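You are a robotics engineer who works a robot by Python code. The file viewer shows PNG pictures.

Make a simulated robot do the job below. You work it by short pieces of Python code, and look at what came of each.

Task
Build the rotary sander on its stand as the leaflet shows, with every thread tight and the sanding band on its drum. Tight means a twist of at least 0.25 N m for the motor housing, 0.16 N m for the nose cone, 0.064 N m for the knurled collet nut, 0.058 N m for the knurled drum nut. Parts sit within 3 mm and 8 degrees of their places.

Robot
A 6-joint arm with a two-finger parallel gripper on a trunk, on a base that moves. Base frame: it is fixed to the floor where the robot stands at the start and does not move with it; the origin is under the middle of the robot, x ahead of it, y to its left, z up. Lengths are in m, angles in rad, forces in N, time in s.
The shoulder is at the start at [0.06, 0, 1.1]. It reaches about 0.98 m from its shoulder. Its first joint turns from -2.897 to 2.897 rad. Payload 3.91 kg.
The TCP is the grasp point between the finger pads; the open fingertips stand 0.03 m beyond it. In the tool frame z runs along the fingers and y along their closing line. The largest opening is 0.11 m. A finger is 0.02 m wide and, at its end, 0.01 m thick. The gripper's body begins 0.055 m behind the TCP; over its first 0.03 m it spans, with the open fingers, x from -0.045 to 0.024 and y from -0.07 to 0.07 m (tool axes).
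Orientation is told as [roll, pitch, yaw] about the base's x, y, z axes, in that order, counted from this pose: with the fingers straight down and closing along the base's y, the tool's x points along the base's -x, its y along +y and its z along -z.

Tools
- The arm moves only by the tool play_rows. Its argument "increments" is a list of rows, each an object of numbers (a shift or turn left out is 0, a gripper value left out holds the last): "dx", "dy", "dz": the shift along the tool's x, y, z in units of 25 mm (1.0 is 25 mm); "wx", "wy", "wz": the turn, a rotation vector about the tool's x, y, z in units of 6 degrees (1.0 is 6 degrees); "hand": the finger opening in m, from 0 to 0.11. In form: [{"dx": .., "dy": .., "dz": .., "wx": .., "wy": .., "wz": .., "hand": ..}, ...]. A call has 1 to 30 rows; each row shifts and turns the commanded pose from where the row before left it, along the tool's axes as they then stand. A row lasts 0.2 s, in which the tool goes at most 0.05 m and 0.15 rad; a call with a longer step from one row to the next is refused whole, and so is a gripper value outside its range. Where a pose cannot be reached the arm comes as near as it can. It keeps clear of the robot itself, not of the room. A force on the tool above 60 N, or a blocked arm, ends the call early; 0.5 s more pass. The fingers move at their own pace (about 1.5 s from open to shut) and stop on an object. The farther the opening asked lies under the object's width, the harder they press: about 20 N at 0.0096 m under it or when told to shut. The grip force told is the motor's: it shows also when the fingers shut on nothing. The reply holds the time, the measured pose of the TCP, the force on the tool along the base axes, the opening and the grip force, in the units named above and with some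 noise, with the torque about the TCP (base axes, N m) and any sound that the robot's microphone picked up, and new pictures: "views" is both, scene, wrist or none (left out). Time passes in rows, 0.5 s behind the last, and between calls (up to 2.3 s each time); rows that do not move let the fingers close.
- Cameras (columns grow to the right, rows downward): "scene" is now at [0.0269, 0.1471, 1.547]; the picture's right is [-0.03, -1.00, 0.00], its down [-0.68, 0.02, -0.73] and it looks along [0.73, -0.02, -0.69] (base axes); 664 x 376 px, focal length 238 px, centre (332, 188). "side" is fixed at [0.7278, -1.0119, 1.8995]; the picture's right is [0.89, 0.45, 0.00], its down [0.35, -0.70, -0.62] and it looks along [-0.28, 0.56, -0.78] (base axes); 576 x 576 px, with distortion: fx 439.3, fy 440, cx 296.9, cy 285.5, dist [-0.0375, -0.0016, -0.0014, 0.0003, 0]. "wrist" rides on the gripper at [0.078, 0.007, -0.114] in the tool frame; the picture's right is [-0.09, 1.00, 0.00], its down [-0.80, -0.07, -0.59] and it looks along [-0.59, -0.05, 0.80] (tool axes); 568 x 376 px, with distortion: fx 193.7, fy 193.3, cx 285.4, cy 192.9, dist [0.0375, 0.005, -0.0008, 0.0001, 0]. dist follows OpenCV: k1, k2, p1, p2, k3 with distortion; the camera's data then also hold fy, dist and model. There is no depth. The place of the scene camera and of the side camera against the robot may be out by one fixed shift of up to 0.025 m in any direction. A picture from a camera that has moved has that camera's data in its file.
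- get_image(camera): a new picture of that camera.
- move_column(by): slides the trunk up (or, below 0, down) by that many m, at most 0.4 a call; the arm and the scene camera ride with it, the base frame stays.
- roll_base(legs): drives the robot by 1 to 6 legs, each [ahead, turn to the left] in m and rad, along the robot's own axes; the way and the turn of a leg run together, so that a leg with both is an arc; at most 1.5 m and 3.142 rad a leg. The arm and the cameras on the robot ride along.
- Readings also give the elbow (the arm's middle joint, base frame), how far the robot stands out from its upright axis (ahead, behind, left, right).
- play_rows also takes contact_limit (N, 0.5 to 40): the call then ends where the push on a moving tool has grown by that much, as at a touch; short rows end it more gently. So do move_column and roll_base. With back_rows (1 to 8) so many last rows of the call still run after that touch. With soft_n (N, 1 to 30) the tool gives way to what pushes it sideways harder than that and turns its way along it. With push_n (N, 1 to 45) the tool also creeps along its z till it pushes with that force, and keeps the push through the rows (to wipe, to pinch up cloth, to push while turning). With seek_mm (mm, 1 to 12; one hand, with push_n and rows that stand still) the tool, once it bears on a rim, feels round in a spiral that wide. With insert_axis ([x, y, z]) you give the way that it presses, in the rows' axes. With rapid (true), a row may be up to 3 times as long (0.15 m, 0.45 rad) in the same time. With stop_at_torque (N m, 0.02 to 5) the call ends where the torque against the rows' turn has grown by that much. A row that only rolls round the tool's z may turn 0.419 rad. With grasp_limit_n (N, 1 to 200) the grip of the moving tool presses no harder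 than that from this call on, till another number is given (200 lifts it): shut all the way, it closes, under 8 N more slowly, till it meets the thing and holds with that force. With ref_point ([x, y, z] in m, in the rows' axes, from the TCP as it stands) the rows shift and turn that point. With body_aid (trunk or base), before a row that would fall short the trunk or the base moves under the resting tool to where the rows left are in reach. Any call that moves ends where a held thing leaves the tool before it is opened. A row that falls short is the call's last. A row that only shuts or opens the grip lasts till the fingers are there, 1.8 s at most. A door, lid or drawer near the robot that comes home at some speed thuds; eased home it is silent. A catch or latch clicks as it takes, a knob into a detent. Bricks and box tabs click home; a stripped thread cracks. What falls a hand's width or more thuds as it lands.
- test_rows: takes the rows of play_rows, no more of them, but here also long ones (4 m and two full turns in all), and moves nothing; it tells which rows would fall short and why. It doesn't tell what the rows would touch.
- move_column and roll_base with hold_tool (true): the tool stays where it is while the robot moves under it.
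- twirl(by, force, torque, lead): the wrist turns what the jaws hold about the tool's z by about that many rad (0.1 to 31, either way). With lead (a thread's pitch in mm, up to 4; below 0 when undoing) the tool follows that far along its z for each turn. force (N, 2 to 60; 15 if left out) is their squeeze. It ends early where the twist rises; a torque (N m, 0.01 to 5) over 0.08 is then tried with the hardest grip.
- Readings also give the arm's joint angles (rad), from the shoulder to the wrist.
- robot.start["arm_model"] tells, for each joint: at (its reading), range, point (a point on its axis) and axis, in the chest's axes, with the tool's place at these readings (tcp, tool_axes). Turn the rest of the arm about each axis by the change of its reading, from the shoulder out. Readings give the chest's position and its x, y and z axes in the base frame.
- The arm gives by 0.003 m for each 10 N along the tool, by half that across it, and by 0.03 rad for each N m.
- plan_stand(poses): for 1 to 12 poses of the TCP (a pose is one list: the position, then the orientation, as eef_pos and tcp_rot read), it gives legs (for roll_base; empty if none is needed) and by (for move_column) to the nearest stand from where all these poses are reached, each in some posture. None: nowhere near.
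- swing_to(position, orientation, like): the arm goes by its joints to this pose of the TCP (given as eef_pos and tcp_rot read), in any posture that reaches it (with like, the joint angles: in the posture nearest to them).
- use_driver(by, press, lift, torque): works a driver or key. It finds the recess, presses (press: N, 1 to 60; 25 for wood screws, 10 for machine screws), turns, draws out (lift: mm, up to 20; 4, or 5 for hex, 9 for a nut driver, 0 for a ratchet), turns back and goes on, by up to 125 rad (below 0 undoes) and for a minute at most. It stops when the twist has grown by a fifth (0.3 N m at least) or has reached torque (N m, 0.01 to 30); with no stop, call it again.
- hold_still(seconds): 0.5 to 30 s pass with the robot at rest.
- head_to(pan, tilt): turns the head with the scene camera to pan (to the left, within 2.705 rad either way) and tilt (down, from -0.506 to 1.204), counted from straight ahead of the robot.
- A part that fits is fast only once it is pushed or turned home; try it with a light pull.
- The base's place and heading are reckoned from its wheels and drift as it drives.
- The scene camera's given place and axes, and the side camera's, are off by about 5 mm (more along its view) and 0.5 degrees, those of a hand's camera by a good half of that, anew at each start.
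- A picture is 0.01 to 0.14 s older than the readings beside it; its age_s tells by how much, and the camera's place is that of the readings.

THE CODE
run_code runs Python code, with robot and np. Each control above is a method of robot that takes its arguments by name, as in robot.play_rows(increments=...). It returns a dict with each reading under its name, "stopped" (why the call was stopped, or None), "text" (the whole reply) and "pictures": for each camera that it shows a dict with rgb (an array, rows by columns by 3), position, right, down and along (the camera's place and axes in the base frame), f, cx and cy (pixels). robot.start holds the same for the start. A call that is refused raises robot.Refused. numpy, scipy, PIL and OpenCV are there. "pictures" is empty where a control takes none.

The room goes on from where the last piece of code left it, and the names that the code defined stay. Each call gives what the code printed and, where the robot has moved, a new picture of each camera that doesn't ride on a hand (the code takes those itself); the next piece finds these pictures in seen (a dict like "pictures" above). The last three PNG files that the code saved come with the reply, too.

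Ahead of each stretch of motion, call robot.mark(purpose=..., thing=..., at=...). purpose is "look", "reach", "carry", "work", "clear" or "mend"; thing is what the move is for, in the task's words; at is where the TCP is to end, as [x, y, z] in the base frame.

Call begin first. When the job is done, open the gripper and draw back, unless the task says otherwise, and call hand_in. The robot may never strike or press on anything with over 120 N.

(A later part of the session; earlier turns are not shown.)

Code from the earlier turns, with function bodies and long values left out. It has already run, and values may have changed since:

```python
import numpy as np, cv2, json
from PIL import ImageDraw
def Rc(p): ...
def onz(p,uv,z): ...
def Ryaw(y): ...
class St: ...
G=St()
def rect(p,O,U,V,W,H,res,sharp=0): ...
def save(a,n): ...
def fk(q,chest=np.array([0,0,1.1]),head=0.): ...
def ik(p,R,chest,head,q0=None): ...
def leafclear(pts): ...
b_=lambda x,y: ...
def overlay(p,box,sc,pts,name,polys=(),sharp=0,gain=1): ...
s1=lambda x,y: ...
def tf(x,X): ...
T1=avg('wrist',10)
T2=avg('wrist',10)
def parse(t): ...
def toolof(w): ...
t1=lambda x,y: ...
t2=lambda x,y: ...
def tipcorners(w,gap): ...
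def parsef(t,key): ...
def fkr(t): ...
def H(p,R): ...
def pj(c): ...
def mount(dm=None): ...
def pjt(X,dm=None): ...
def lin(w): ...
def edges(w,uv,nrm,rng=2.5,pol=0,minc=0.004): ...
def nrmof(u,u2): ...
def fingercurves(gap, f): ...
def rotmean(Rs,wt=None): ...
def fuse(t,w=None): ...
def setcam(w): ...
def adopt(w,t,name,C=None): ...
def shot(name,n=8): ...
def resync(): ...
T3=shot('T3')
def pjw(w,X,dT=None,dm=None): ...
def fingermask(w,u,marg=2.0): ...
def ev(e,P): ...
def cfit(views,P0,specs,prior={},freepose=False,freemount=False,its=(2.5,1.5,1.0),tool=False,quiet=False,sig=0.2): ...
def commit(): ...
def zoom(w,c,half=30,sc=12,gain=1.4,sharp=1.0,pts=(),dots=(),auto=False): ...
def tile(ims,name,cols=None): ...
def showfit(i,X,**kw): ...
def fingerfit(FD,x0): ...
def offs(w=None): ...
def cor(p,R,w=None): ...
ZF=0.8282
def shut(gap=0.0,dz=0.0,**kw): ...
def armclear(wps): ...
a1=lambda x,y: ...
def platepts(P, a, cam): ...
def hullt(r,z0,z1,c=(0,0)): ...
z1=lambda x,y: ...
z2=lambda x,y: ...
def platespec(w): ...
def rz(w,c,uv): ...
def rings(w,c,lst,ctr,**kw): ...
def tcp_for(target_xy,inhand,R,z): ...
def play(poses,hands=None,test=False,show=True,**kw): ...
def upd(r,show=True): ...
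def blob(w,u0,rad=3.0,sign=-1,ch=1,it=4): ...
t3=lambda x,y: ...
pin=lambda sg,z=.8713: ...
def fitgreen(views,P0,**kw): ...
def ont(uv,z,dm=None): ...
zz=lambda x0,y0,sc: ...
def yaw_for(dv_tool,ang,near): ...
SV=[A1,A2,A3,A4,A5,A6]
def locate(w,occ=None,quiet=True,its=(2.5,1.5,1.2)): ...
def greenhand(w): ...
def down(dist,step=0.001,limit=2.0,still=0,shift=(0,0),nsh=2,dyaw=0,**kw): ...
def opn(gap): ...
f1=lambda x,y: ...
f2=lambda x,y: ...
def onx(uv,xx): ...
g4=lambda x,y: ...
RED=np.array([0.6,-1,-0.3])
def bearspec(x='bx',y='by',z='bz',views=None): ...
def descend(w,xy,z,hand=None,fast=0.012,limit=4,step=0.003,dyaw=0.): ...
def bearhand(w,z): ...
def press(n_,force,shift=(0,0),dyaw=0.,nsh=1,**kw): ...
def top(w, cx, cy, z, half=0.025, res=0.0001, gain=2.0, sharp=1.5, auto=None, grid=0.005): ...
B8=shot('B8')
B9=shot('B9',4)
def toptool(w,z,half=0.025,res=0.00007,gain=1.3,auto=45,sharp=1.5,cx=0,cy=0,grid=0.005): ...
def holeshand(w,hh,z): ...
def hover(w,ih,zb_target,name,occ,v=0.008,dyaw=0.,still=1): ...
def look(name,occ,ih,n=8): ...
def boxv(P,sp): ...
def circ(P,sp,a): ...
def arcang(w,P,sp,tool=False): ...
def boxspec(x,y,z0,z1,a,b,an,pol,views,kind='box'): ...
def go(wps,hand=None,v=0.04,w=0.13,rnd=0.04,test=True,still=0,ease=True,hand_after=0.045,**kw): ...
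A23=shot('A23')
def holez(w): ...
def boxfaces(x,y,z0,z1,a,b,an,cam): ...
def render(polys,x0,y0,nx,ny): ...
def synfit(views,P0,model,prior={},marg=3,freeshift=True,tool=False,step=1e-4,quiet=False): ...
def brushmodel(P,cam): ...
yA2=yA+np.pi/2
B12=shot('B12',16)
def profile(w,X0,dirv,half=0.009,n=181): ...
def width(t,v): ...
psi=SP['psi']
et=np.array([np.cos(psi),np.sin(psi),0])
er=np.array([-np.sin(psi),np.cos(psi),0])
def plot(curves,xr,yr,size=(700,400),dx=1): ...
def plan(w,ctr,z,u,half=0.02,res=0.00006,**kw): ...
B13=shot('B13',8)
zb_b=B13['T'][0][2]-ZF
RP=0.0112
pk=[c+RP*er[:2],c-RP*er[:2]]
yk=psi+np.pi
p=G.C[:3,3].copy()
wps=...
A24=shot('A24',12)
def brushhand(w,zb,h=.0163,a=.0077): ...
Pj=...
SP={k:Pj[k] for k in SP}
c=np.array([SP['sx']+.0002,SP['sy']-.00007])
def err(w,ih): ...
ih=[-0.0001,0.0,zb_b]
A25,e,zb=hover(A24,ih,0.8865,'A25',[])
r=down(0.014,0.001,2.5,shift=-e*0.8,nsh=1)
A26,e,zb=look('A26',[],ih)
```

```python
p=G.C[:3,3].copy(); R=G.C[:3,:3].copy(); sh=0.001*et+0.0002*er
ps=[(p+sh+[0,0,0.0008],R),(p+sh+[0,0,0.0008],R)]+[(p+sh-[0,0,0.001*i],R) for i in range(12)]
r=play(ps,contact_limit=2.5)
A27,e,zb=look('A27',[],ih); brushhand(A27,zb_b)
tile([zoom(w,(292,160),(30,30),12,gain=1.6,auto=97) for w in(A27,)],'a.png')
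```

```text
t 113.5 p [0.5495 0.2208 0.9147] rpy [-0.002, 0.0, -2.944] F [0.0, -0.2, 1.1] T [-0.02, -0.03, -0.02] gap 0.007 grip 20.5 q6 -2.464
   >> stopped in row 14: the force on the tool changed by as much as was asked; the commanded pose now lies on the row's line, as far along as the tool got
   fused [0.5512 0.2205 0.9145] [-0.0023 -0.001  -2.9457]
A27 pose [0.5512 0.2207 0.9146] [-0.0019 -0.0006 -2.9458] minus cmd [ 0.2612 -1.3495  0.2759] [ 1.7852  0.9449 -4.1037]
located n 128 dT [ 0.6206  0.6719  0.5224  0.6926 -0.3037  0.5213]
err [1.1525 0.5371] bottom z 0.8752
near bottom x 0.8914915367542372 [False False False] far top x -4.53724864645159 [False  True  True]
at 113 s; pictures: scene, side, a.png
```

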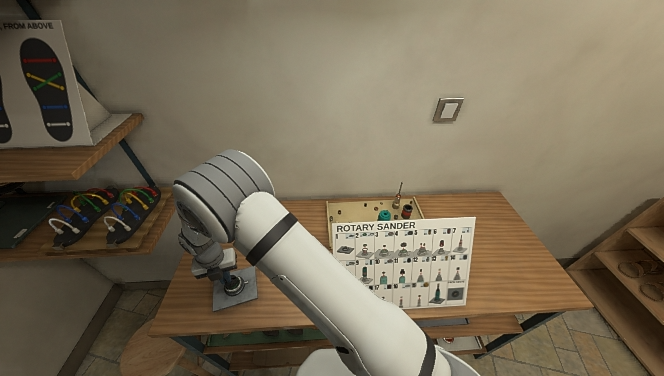

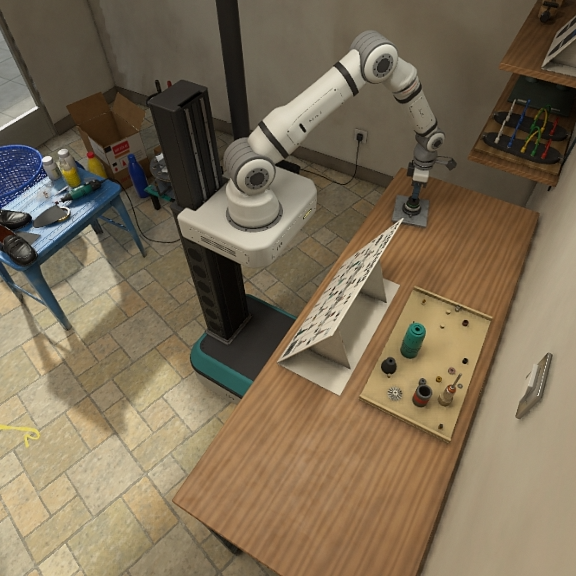

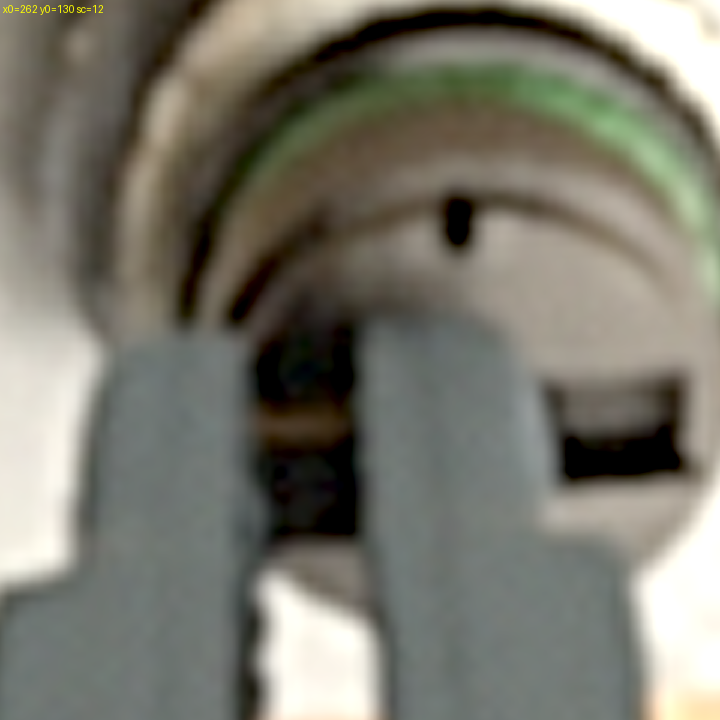

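```python
robot.mark(purpose='clear',thing='first carbon brush',at=[pk[0][0],pk[0][1],0.96])
opn(0.014)
A28=shot('A28'); locate(A28,[])
ims=[zoom(A28,(292,160),(30,30),10,gain=1.6,auto=97)]
VB=[T3,B8,T2,B9]
for an in(0,.4,.8,1.2):
    PB=cfit(VB,dict(x=.8575,y=-.5135,z0=ZF,z1=.8443,a=.0077,b=.0077,an=an),[boxspec('x','y','z0','z1','a','b','an',[0.2,0.3,1],VB)],prior=dict(z0=0,z1=0,a=0,b=0,an=.5),its=(2,1.5,1.2),freepose=True,quiet=True)
    print(an,PB['x'],PB['y'],PB['an'],sum(len(o[2]) for o in G.fit['ob']))
ims+=[showfit(i,[PB['x'],PB['y'],.836],half=15,sc=20) for i in(0,1)]
tile(ims,'a.png')
print('right rail',[onz(T1,t1(*u),.8415) for u in((374,612),(359,617),(243,65),(222,65))])
```

```text
t 114.2 p [0.5496 0.2209 0.9144] rpy [-0.002, 0.0, -2.944] F [-0.15, -0.1, 0.09] T [0.01, -0.03, -0.02] gap 0.0137 grip 0.0 q6 -2.464
   fused [0.5516 0.221  0.9147] [-0.003  -0.0001 -2.9457]
A28 pose [0.5516 0.2211 0.9146] [-0.0025  0.0001 -2.9458] minus cmd [ 0.6023 -0.9626  0.3249] [ 2.4217  0.3941 -4.0997]
located n 122 dT [ 0.3169  0.309   0.1837  0.2542 -0.2182  0.4087]
0 0.8575586127001747 -0.512447818807238 0.32128049769640565 96
0.4 0.85756004939973 -0.5124475277157133 0.32221862497813203 96
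0.8 0.8573025828524471 -0.5125562652335778 0.9455510785799489 74
1.2 0.8573248491189523 -0.5125708266591701 0.9472793737245325 73
right rail [array([ 0.8813, -0.5325,  0.8415]), array([ 0.8839, -0.542 ,  0.8415]), array([ 0.6499, -0.5224,  0.8415]), array([ 0.6494, -0.53  ,  0.8415])]
at 114 s; pictures: scene, side, a.png
```

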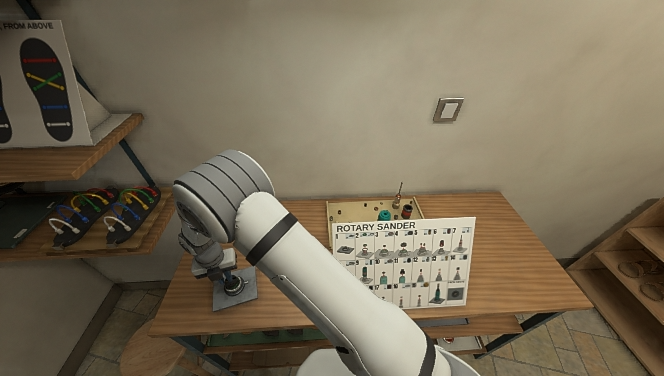

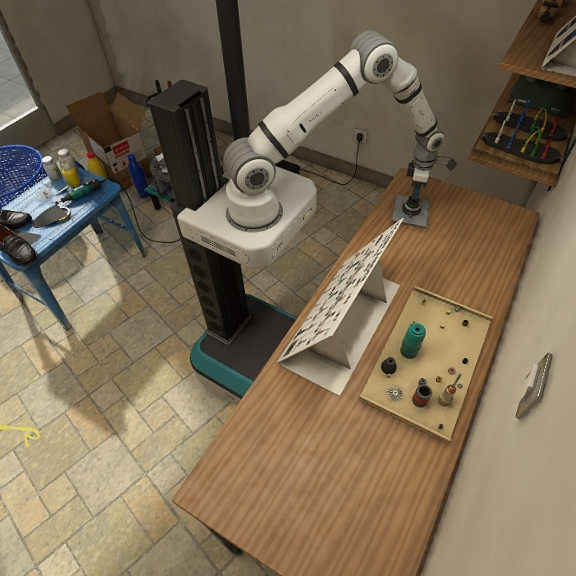

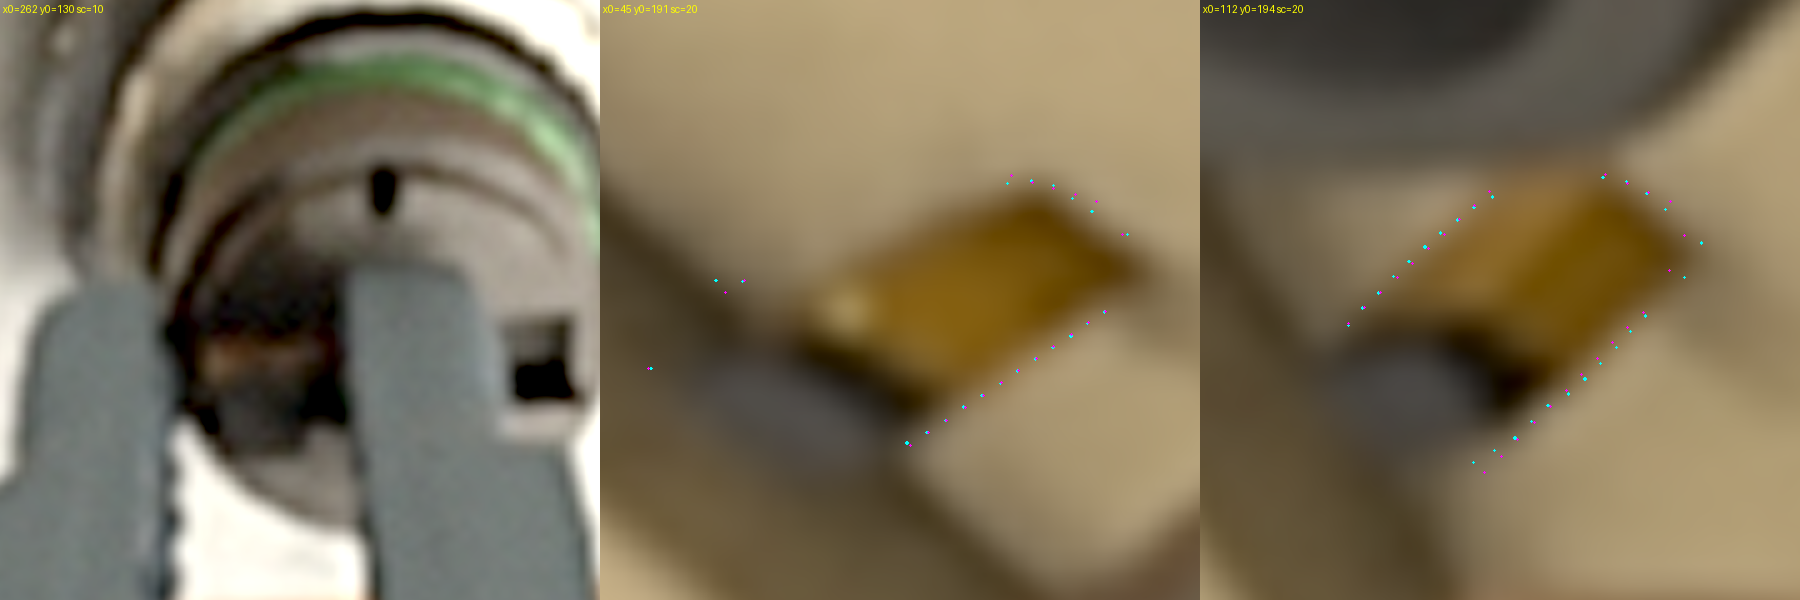

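```python
yB=0.32+np.pi/2
robot.mark(purpose='reach',thing='second carbon brush',at=[.8575,-.5125,0.868])
p=G.C[:3,3].copy()
wps=[(p+[0,0,0.06],Ryaw(yk)),([0.72,-0.02,1.0],Ryaw(2.6)),([0.77,-0.42,1.005],Ryaw(yB)),([0.825,-0.5125,0.965],Ryaw(yB)),([0.8565,-0.5125,0.92],Ryaw(yB)),([0.8565,-0.5125,0.884],Ryaw(yB))]
armclear(wps)
go(wps,hand=0.02,rnd=0.04,v=0.045,still=1)
B14=shot('B14',16)
tile([zoom(B14,(288,160),(36,30),12,gain=1.4),top(B14,.8575,-.5125,.8443,half=.012,res=.000034,gain=1.6)],'a.png')
```

```text
arm axis clear 0.136 camera/body clear 0.104
t 119.3 p [ 0.8557 -0.5122  0.8845] rpy [0.0, 0.003, 1.888] F [-0.1, 0.2, 0.9] T [0.03, -0.01, -0.01] gap 0.0196 grip 0.1 q6 -2.292
   fused [ 0.8568 -0.5131  0.8841] [-0.0003  0.0031  1.8888]
B14 pose [ 0.8565 -0.5129  0.8842] [-0.0001  0.0033  1.8889] minus cmd [ 0.0382 -0.3808  0.1682] [-3.0676 -1.103  -1.943 ]
at 119 s; pictures: scene, side, a.png
```

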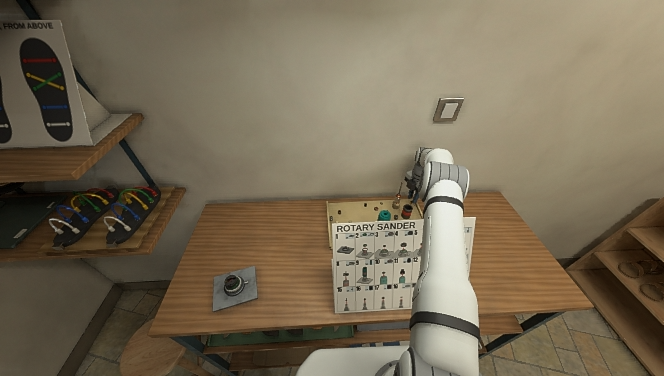

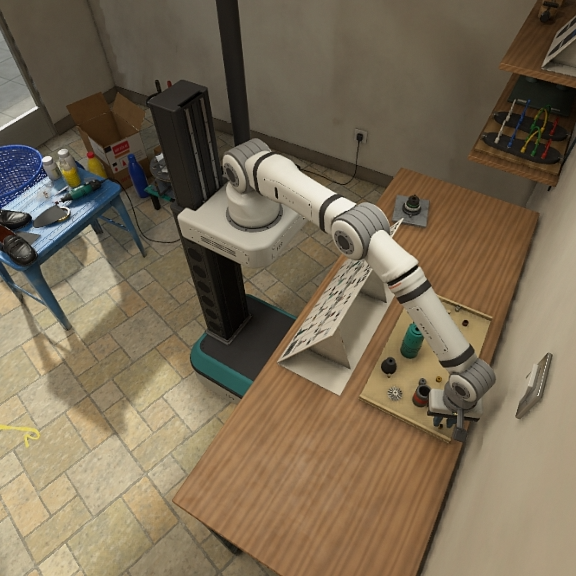

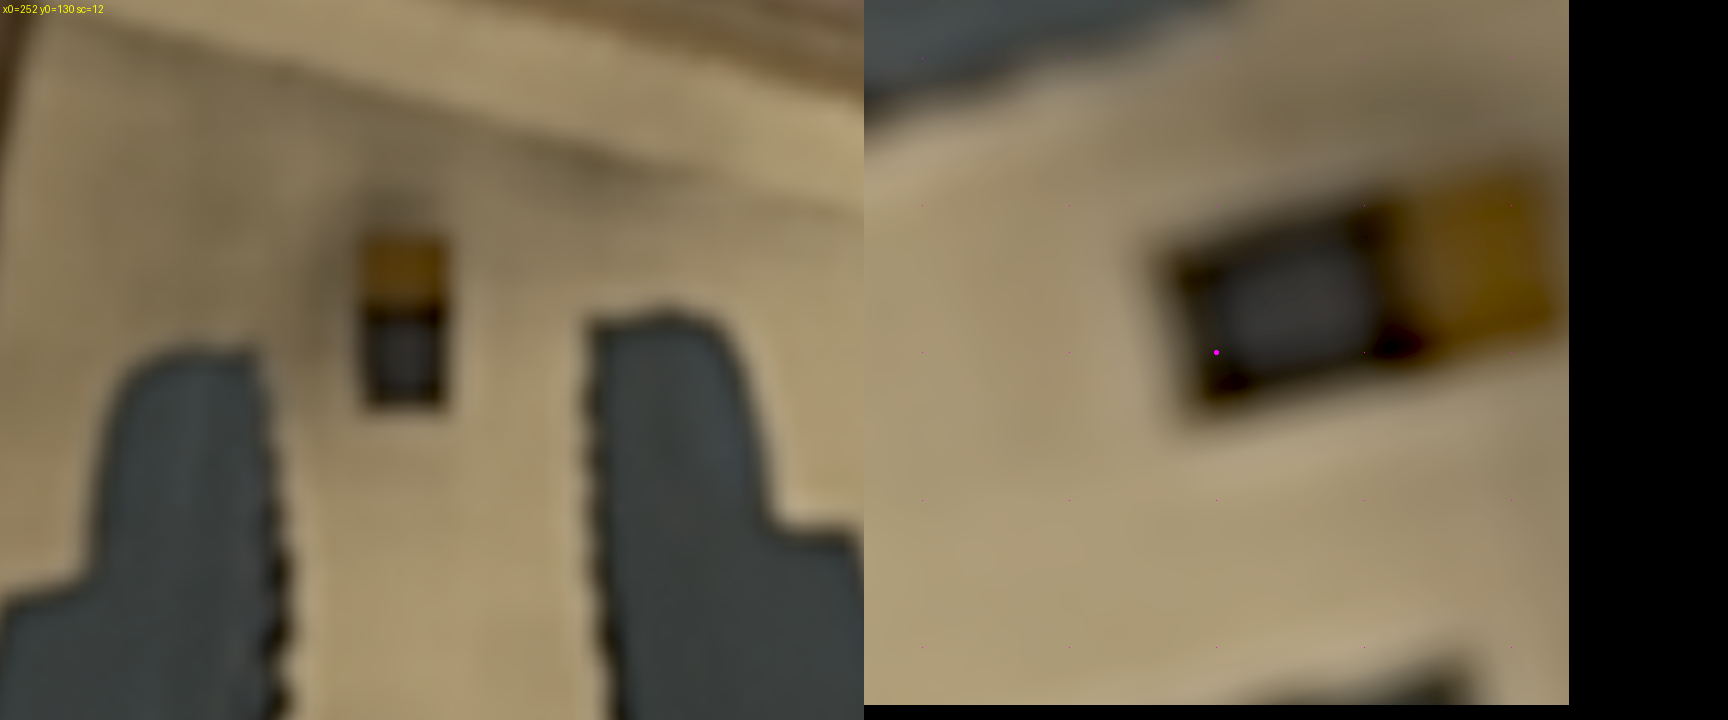

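```python
PB=cfit([B14],dict(x=.859,y=-.5145,z0=ZF,z1=.8443,a=.0071,b=.0077,an=.27),[boxspec('x','y','z0','z1','a','b','an',[0.2,0.3,1],[B14])],prior=dict(z0=0,z1=0,an=.5),its=(2,1.5,1.2))
tile([showfit(0,[PB['x'],PB['y'],.836],half=15,sc=16)],'a.png')
R=Ryaw(PB['an']+np.pi/2); ex,ey=R[:,0],R[:,1]; ctr=np.array([PB['x'],PB['y'],0])
for nm,X in(('top',ctr+[0,0,.8445]),('brass',ctr+[0,0,.835]+ex*.0036)):
    t,v=profile(B14,X,ey,0.0068); print(nm,[tuple(map(float,width(t,v[:,k]))) for k in(1,2)])
f=zz(252,130,12); ra,rb=onz(B14,f(150,35),.8415),onz(B14,f(750,190),.8415); print(ra,rb)
nr=np.array([-(ra-rb)[1],(ra-rb)[0],0]); nr/=np.linalg.norm(nr); print(nr)
tc=ctr-ex*0.002
print([round(float((tc+ex*sx+ey*sy-ra)@nr*1e3),1) for sx in(.01,-.01) for sy in(.0185,-.0185)])
```

```text
fit n 31 mad px 0.087 x=858.79(0.10) y=-514.05(0.10) a=7.30(0.15) b=7.42(0.20) an=217.13(31.34)
top [(7.3, -0.04, 0.79), (7.36, -0.05, 0.69)]
brass [(7.06, 0.15, 0.87), (7.23, 0.18, 0.84)]
[ 0.8806 -0.5329  0.8415] [ 0.8381 -0.5316  0.8415]
[0.0315 0.9995 0.    ]
[5.9, 15.0, 25.3, 34.4]
at 119 s; pictures: a.png
```

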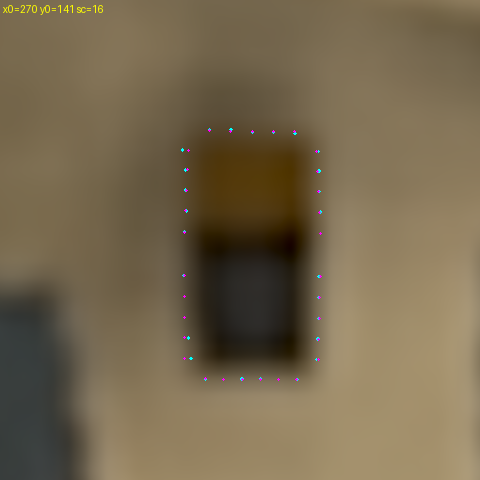

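```python
yB2=0.24+np.pi/2
r=descend(B14,(PB['x'],PB['y']+0.0003),0.8690,hand=0.0145,step=0.003,dyaw=yB2-yB)
assert not r['stopped']
shut()
B15=shot('B15',8); zb_b=B15['T'][0][2]-ZF; print(zb_b); brushhand(B15,zb_b)
G.tgt=-0.0098*er[:2]+0.0004*et[:2]; pk2=c+G.tgt
robot.mark(purpose='carry',thing='second carbon brush',at=[pk2[0],pk2[1],0.915])
p=G.C[:3,3].copy()
wps=[(p+[0,0,0.05],Ryaw(yB2)),([0.825,-0.5125,0.965],Ryaw(yB2)),([0.77,-0.42,1.015],Ryaw(yB2)),([0.72,-0.02,1.0],Ryaw(2.7)),([pk2[0],pk2[1],0.97],Ryaw(yk)),([pk2[0],pk2[1],0.94],Ryaw(yk))]
go(wps,rnd=0.04,v=0.045,still=1)
A29=shot('A29',12); locate(A29,[]); brushhand(A29,zb_b)
tile([zoom(A29,(288,160),(30,30),12,gain=1.6,auto=97),plan(A29,c,.8845,er)],'a.png')
```

```text
t 120.8 p [ 0.8583 -0.5142  0.87  ] rpy [0.0, 0.003, 1.81] F [1.2, 0.2, -0.3] T [0.02, 0.01, 0.03] gap 0.0148 grip 0.1 q6 -2.213
   fused [ 0.8597 -0.5138  0.8692] [0.0005 0.0023 1.8114]
t 121.6 p [ 0.8579 -0.5136  0.869 ] rpy [0.0, 0.003, 1.81] F [0.26, 0.09, 0.16] T [0.03, -0.01, -0.01] gap 0.0067 grip 19.8 q6 -2.213
   fused [ 0.8588 -0.5142  0.8688] [0.0005 0.0023 1.8102]
B15 pose [ 0.8584 -0.514   0.8689] [0.0007 0.0024 1.8108] minus cmd [-0.312  -0.6146  0.0376] [-2.4858  0.1279  0.0372]
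0.04066947438462121
near bottom x 2.381021890344642 [ True False False] far top x -3.208938236199698 [ True  True  True]
t 126.5 p [0.5537 0.2002 0.9406] rpy [-0.005, 0.003, -2.945] F [0.2, 0.2, -0.4] T [0.01, -0.02, -0.01] gap 0.0067 grip 19.8 q6 -2.494
   fused [0.5547 0.1992 0.9407] [-0.0046  0.0026 -2.945 ]
A29 pose [0.5545 0.1991 0.9405] [-0.0038  0.0031 -2.9448] minus cmd [-0.6652 -0.981   0.5123] [ 4.3582 -2.2553 -3.1334]
located n 130 dT [ 0.1678 -0.0979  0.9243  0.2337 -0.1264 -0.0961]
near bottom x 3.9233421823668357 [ True  True  True] far top x -3.1558045725886967 [ True  True  True]
at 127 s; pictures: scene, side, a.png
```

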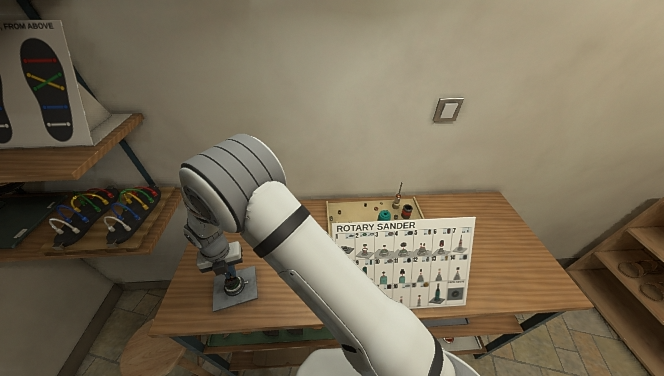

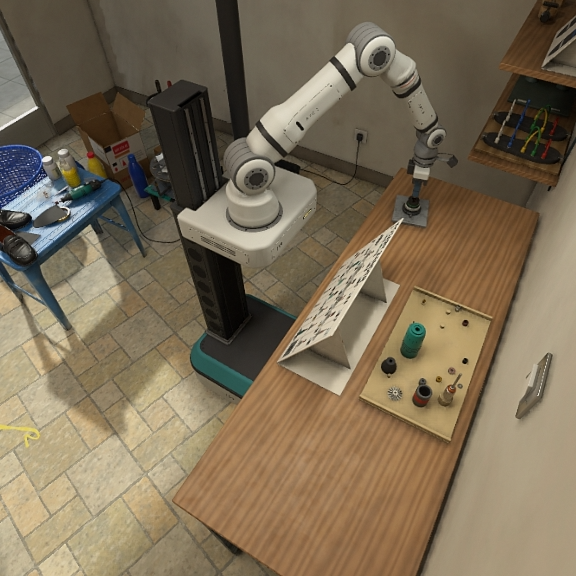

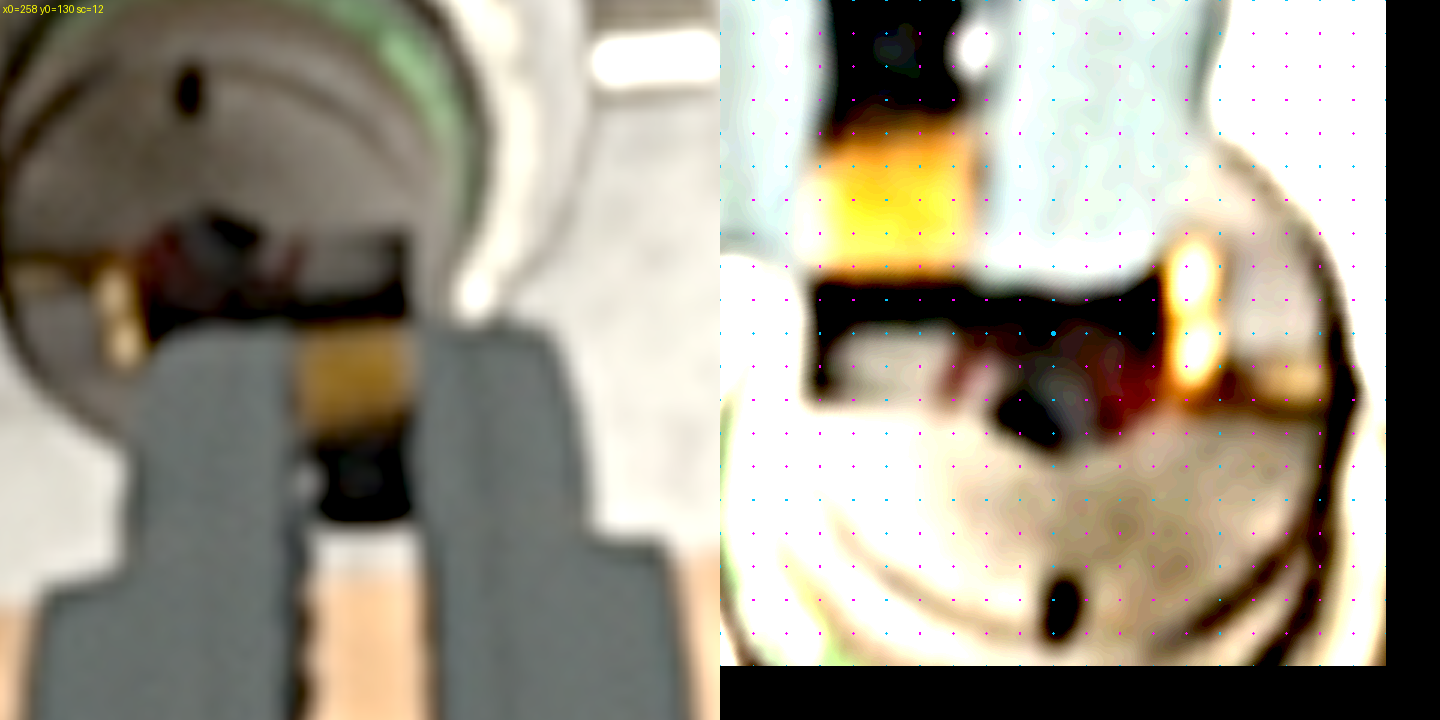

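```python
G.tgt=-0.0103*er[:2]+0.00035*et[:2]; ih=[0.0001,0.0,zb_b]
A30,e,zb=hover(A29,ih,0.8868,'A30',[]); print('et,er',e@et[:2]*1e3,e@er[:2]*1e3)
tile([zoom(A30,(288,160),(30,30),12,gain=2,auto=97),plan(A30,c,.8845,er)],'a.png')
```

```text
t 127.4 p [0.5543 0.1984 0.9273] rpy [-0.003, 0.003, -2.945] F [0.1, -0.1, 0.4] T [-0.01, 0.0, -0.01] gap 0.0067 grip 19.7 q6 -2.492
   fused [0.5553 0.1985 0.9271] [-0.0033  0.0027 -2.9452]
A30 pose [0.5551 0.199  0.9267] [-0.0031  0.0028 -2.9452] minus cmd [-0.4671 -1.5259  0.6861] [ 3.586  -2.1247 -3.5302]
located n 129 dT [ 0.3103  0.0954  0.3892  0.4156 -0.0406  0.5102]
err [ 0.3318 -0.3755] 0.8864385413022275
et,er 0.250587746921673 -0.43388255679583526
at 127 s; pictures: scene, side, a.png
```

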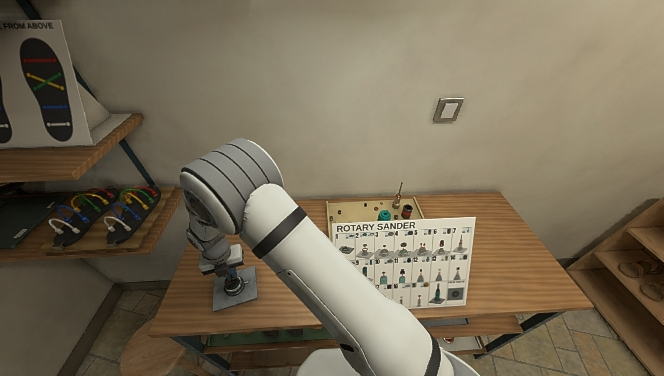

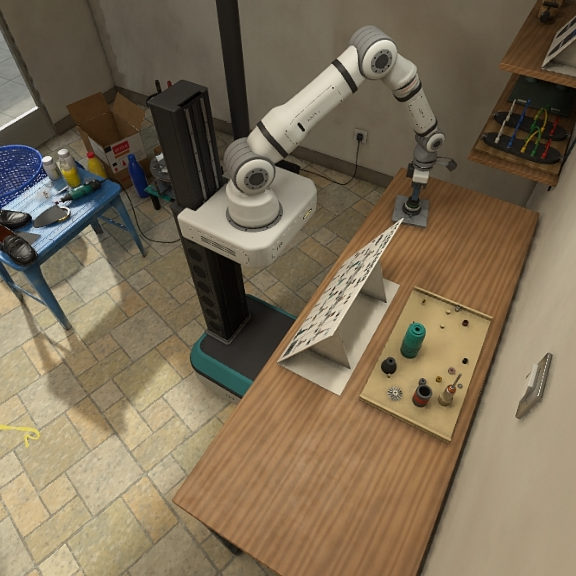

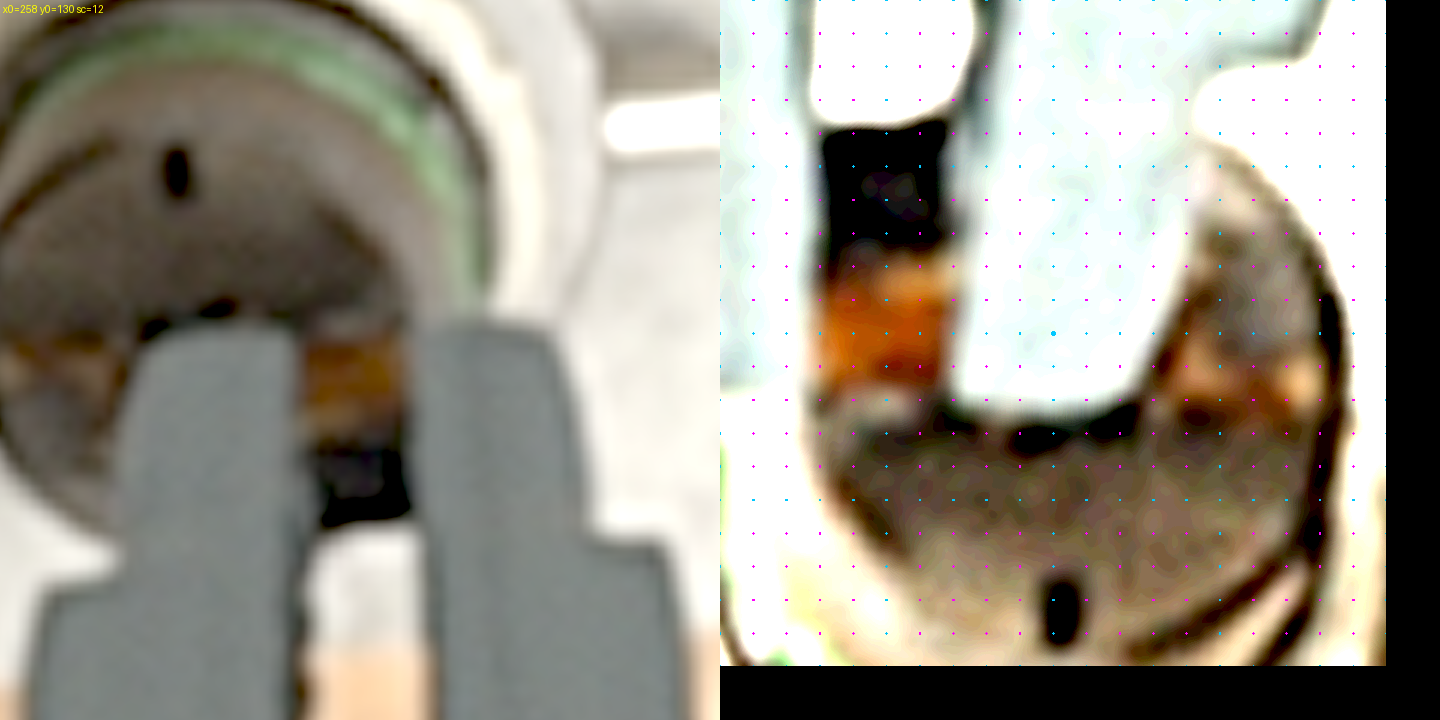

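```python
r=down(0.015,0.001,2.5,shift=0.0003*er[:2],nsh=1)
A31,e,zb=look('A31',[],ih); print('et,er',e@et[:2]*1e3,e@er[:2]*1e3)
tile([zoom(A31,(288,160),(36,30),12,gain=2,auto=97)],'a.png')
```

```text
t 130.6 p [0.5551 0.1986 0.9165] rpy [-0.003, 0.003, -2.945] F [0.0, -1.4, 1.2] T [0.02, 0.01, -0.01] gap 0.0067 grip 20.5 q6 -2.494
   >> stopped in row 13: the force on the tool changed by as much as was asked; the commanded pose now lies on the row's line, as far along as the tool got
   fused [0.5559 0.1988 0.916 ] [-0.003   0.0022 -2.9441]
A31 pose [0.5556 0.199  0.9158] [-0.0029  0.0026 -2.9444] minus cmd [ 0.1498 -1.7587  0.8733] [ 3.3775 -1.9282 -2.7332]
located n 127 dT [ 0.3253  0.415   0.1472  0.2979 -0.1079 -0.2602]
err [ 0.8988 -0.008 ] bottom z 0.8753
et,er 0.8793160773989462 -0.1863629654156529
at 131 s; pictures: scene, side, a.png
```

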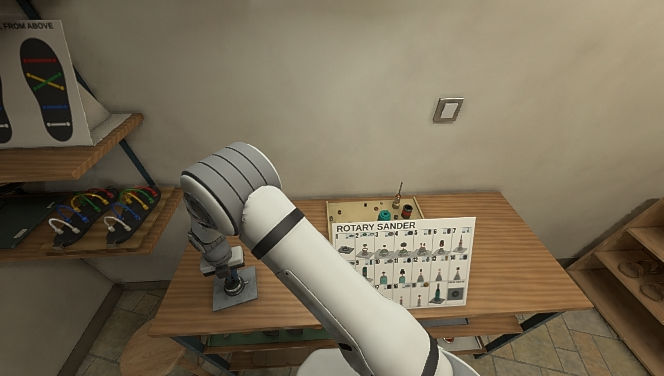

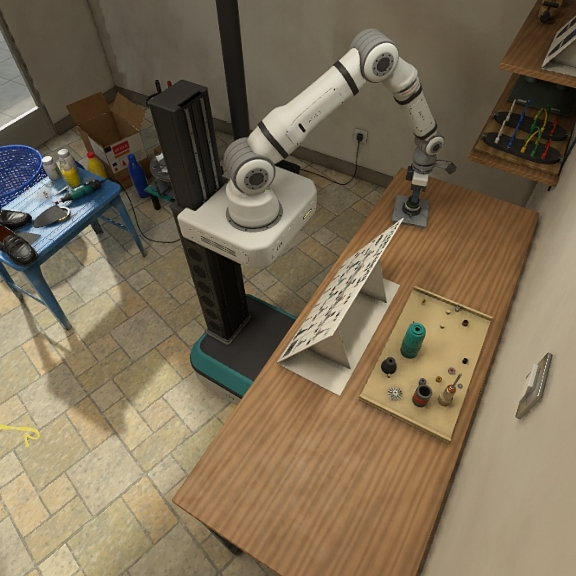

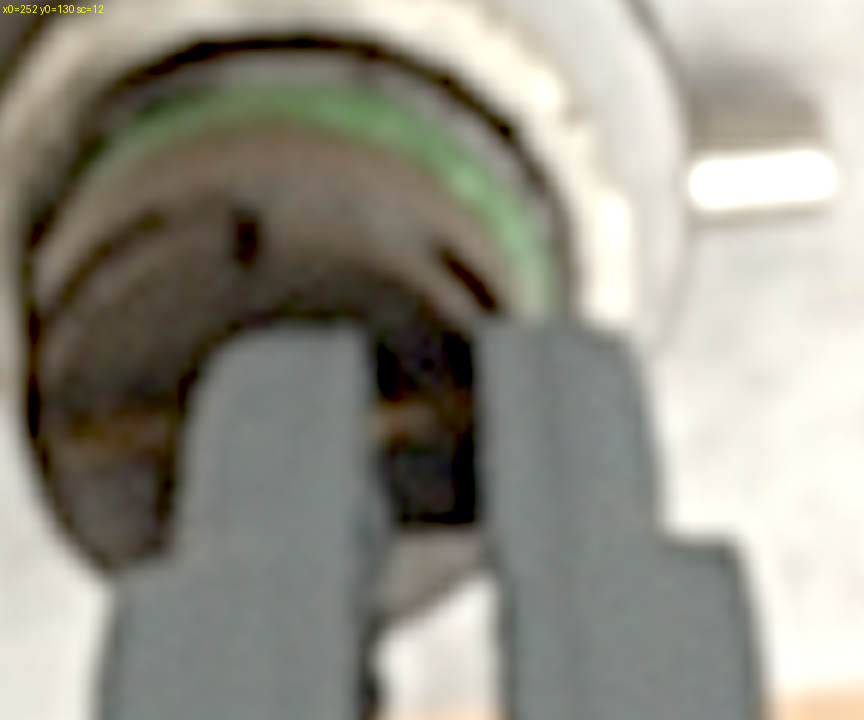

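```python
robot.mark(purpose='clear',thing='second carbon brush',at=[pk2[0],pk2[1],0.96])
opn(0.0105)
G.tgt=np.zeros(2)
def views_of(X,half=20,sc=7,maxn=8,gain=1.4,label='',names=None):
    ims=[]
    for n,w in G.shots.items():
        if names and n not in names: continue
        u=pjw(w,X); cc=(np.array(X)-w['position'])@Rc(w)
        if cc[2]>0.03 and abs(cc[0]/cc[2])<1.5 and abs(cc[1]/cc[2])<1.1 and fingermask(w,u,0)[0] and (n[0]!='A' or names):
            im=zoom(w,u[0],half,sc,gain=gain,sharp=1.2); ImageDraw.Draw(im).text((3,20),label+' '+n,fill=(255,255,0)); ims.append((cc[2],im))
    return [im for d_,im in sorted(ims,key=lambda t:t[0])[:maxn]]
tile(views_of([.790,-.4642,.865],half=50,sc=4,maxn=8),'a.png',4)
tile(views_of([.848,-.4396,.885],half=(50,62),sc=4,maxn=8),'b.png',4)
```

```text
t 131.5 p [0.5551 0.1988 0.9161] rpy [-0.003, 0.002, -2.945] F [0.07, -0.74, 0.85] T [0.0, -0.02, -0.01] gap 0.0109 grip 0.1 q6 -2.492
   fused [0.5559 0.1997 0.9161] [-0.0036  0.0027 -2.9453]
at 132 s; pictures: scene, side, a.png, b.png
```

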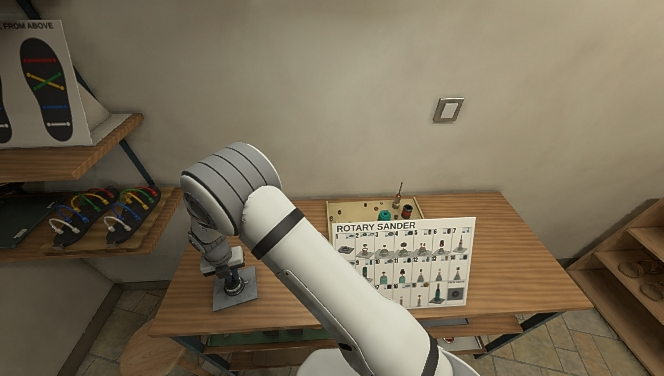

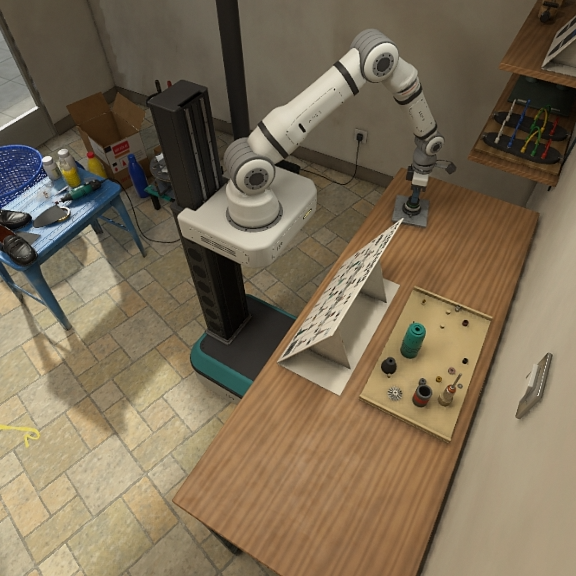

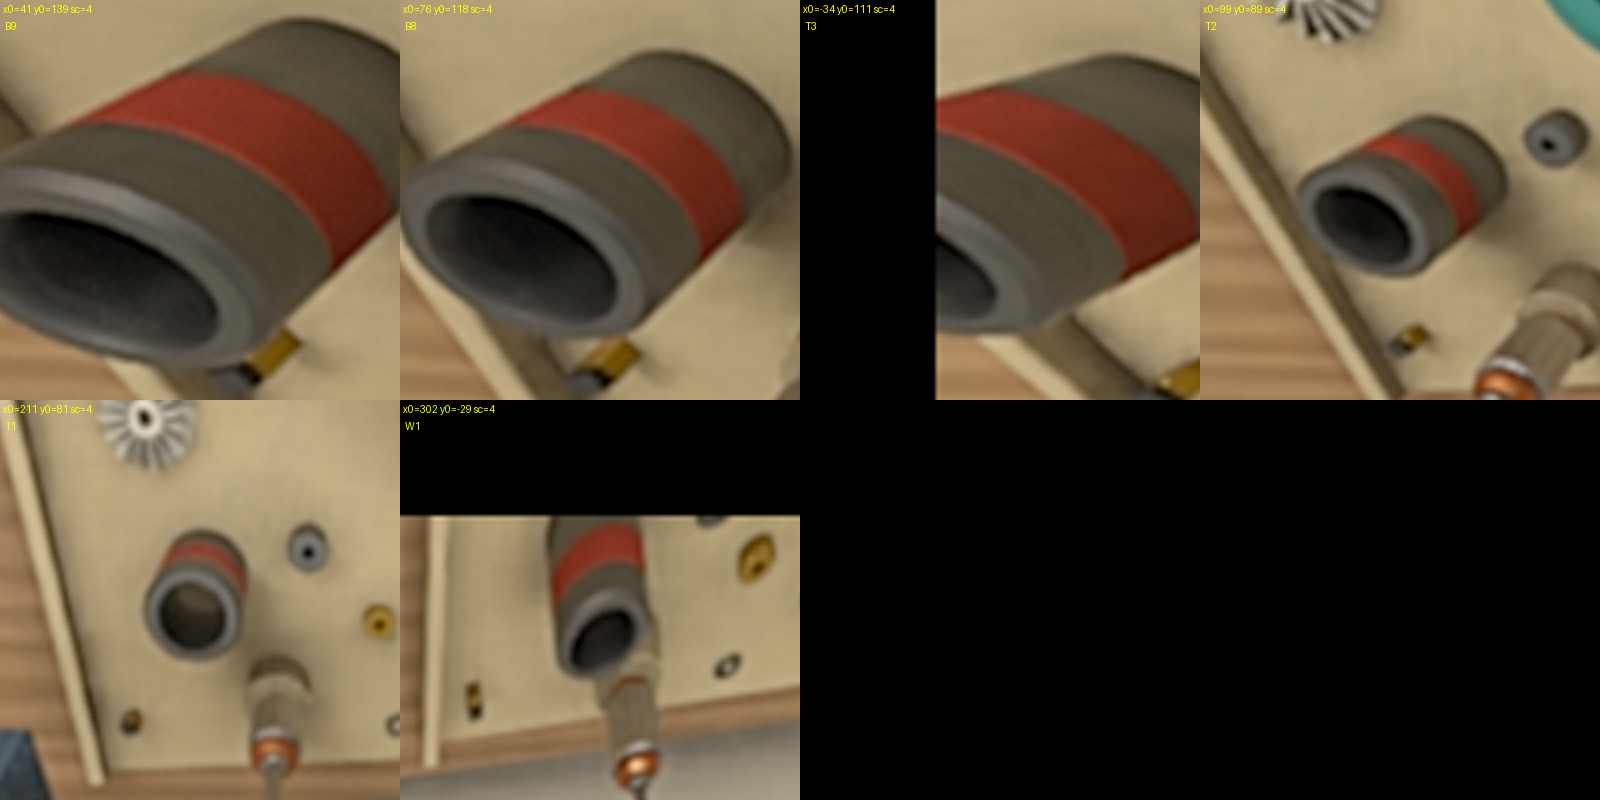

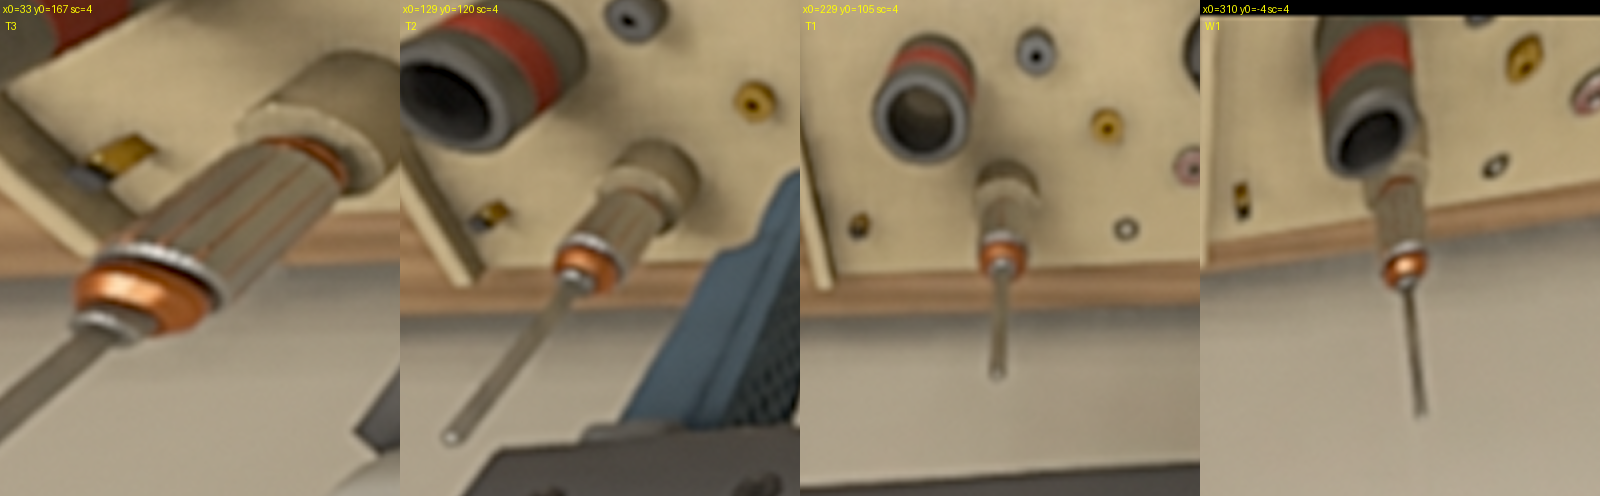

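```python
def statspec(s=1):
    return [('x','y','zb','r',[(-70,70)],1),('x','y','z1','r',[(-65,65)],-RED),('x','y','z2','r',[(-65,65)],RED),('x','y','zt','ri',[(-180,180)],1)]
VS=[T1,T2,B8,B9]
PS_=cfit(VS,dict(x=.7905,y=-.4645,zb=ZF,z1=.849,z2=.868,zt=.887,r=.0193,ri=.0137),statspec(),prior=dict(zb=0),freepose=True,its=(4,2.5,1.5,1.2))
tile([showfit(i,[.7905,-.4645,.862],half=55,sc=4) for i in range(4)],'a.png')
```

```text
fit n 429 mad px 0.206 x=791.77(0.25) y=-465.74(0.28) z1=852.30(0.09) z2=868.39(0.09) zt=884.38(0.13) r=19.35(0.09) ri=15.35(0.06)
dT [[ 0.2595  0.0792  0.0055  0.2502 -1.0082  0.125 ]
 [ 0.4995  0.0175 -0.1441 -0.2875 -0.9023  0.8373]
 [ 0.149  -0.1543 -0.2464  0.8776  0.2298  0.1683]
 [-0.9098  0.0593  0.6549 -0.2469 -0.2186 -1.0642]]
at 132 s; pictures: a.png
```

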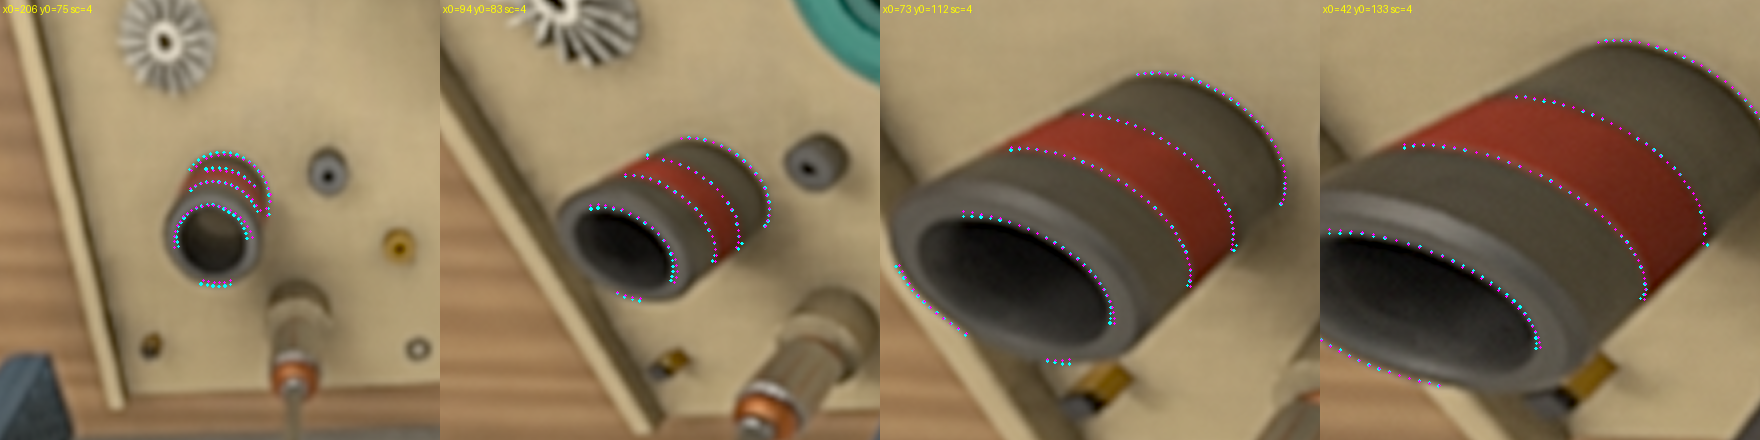

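```python
p=G.C[:3,3].copy()
go([(p+[0,0,0.02],Ryaw(yk)),([c[0]+.004,c[1]-.006,0.965],Ryaw(yk))],v=0.03,rnd=0.01)
A32=shot('A32',10); locate(A32,[])
tile([zoom(A32,pjw(A32,[c[0],c[1],.885])[0],28,12,gain=1.6,auto=97),plan(A32,c,.8915,er,auto=85)],'a.png')
```

```text
t 132.5 p [0.5576 0.2036 0.966 ] rpy [-0.003, 0.003, -2.945] F [0.6, 0.4, 0.1] T [-0.01, -0.02, -0.01] gap 0.0109 grip 0.1 q6 -2.491
   fused [0.5573 0.2032 0.9661] [-0.0028  0.0022 -2.9447]
A32 pose [0.557  0.2035 0.9658] [-0.0024  0.0024 -2.9445] minus cmd [ 0.1172 -0.0929  0.8378] [ 2.8359 -1.8731 -2.7826]
located n 130 dT [ 0.1846 -0.1081  1.3591  0.0701 -0.0405 -0.3361]
at 133 s; pictures: scene, side, a.png
```

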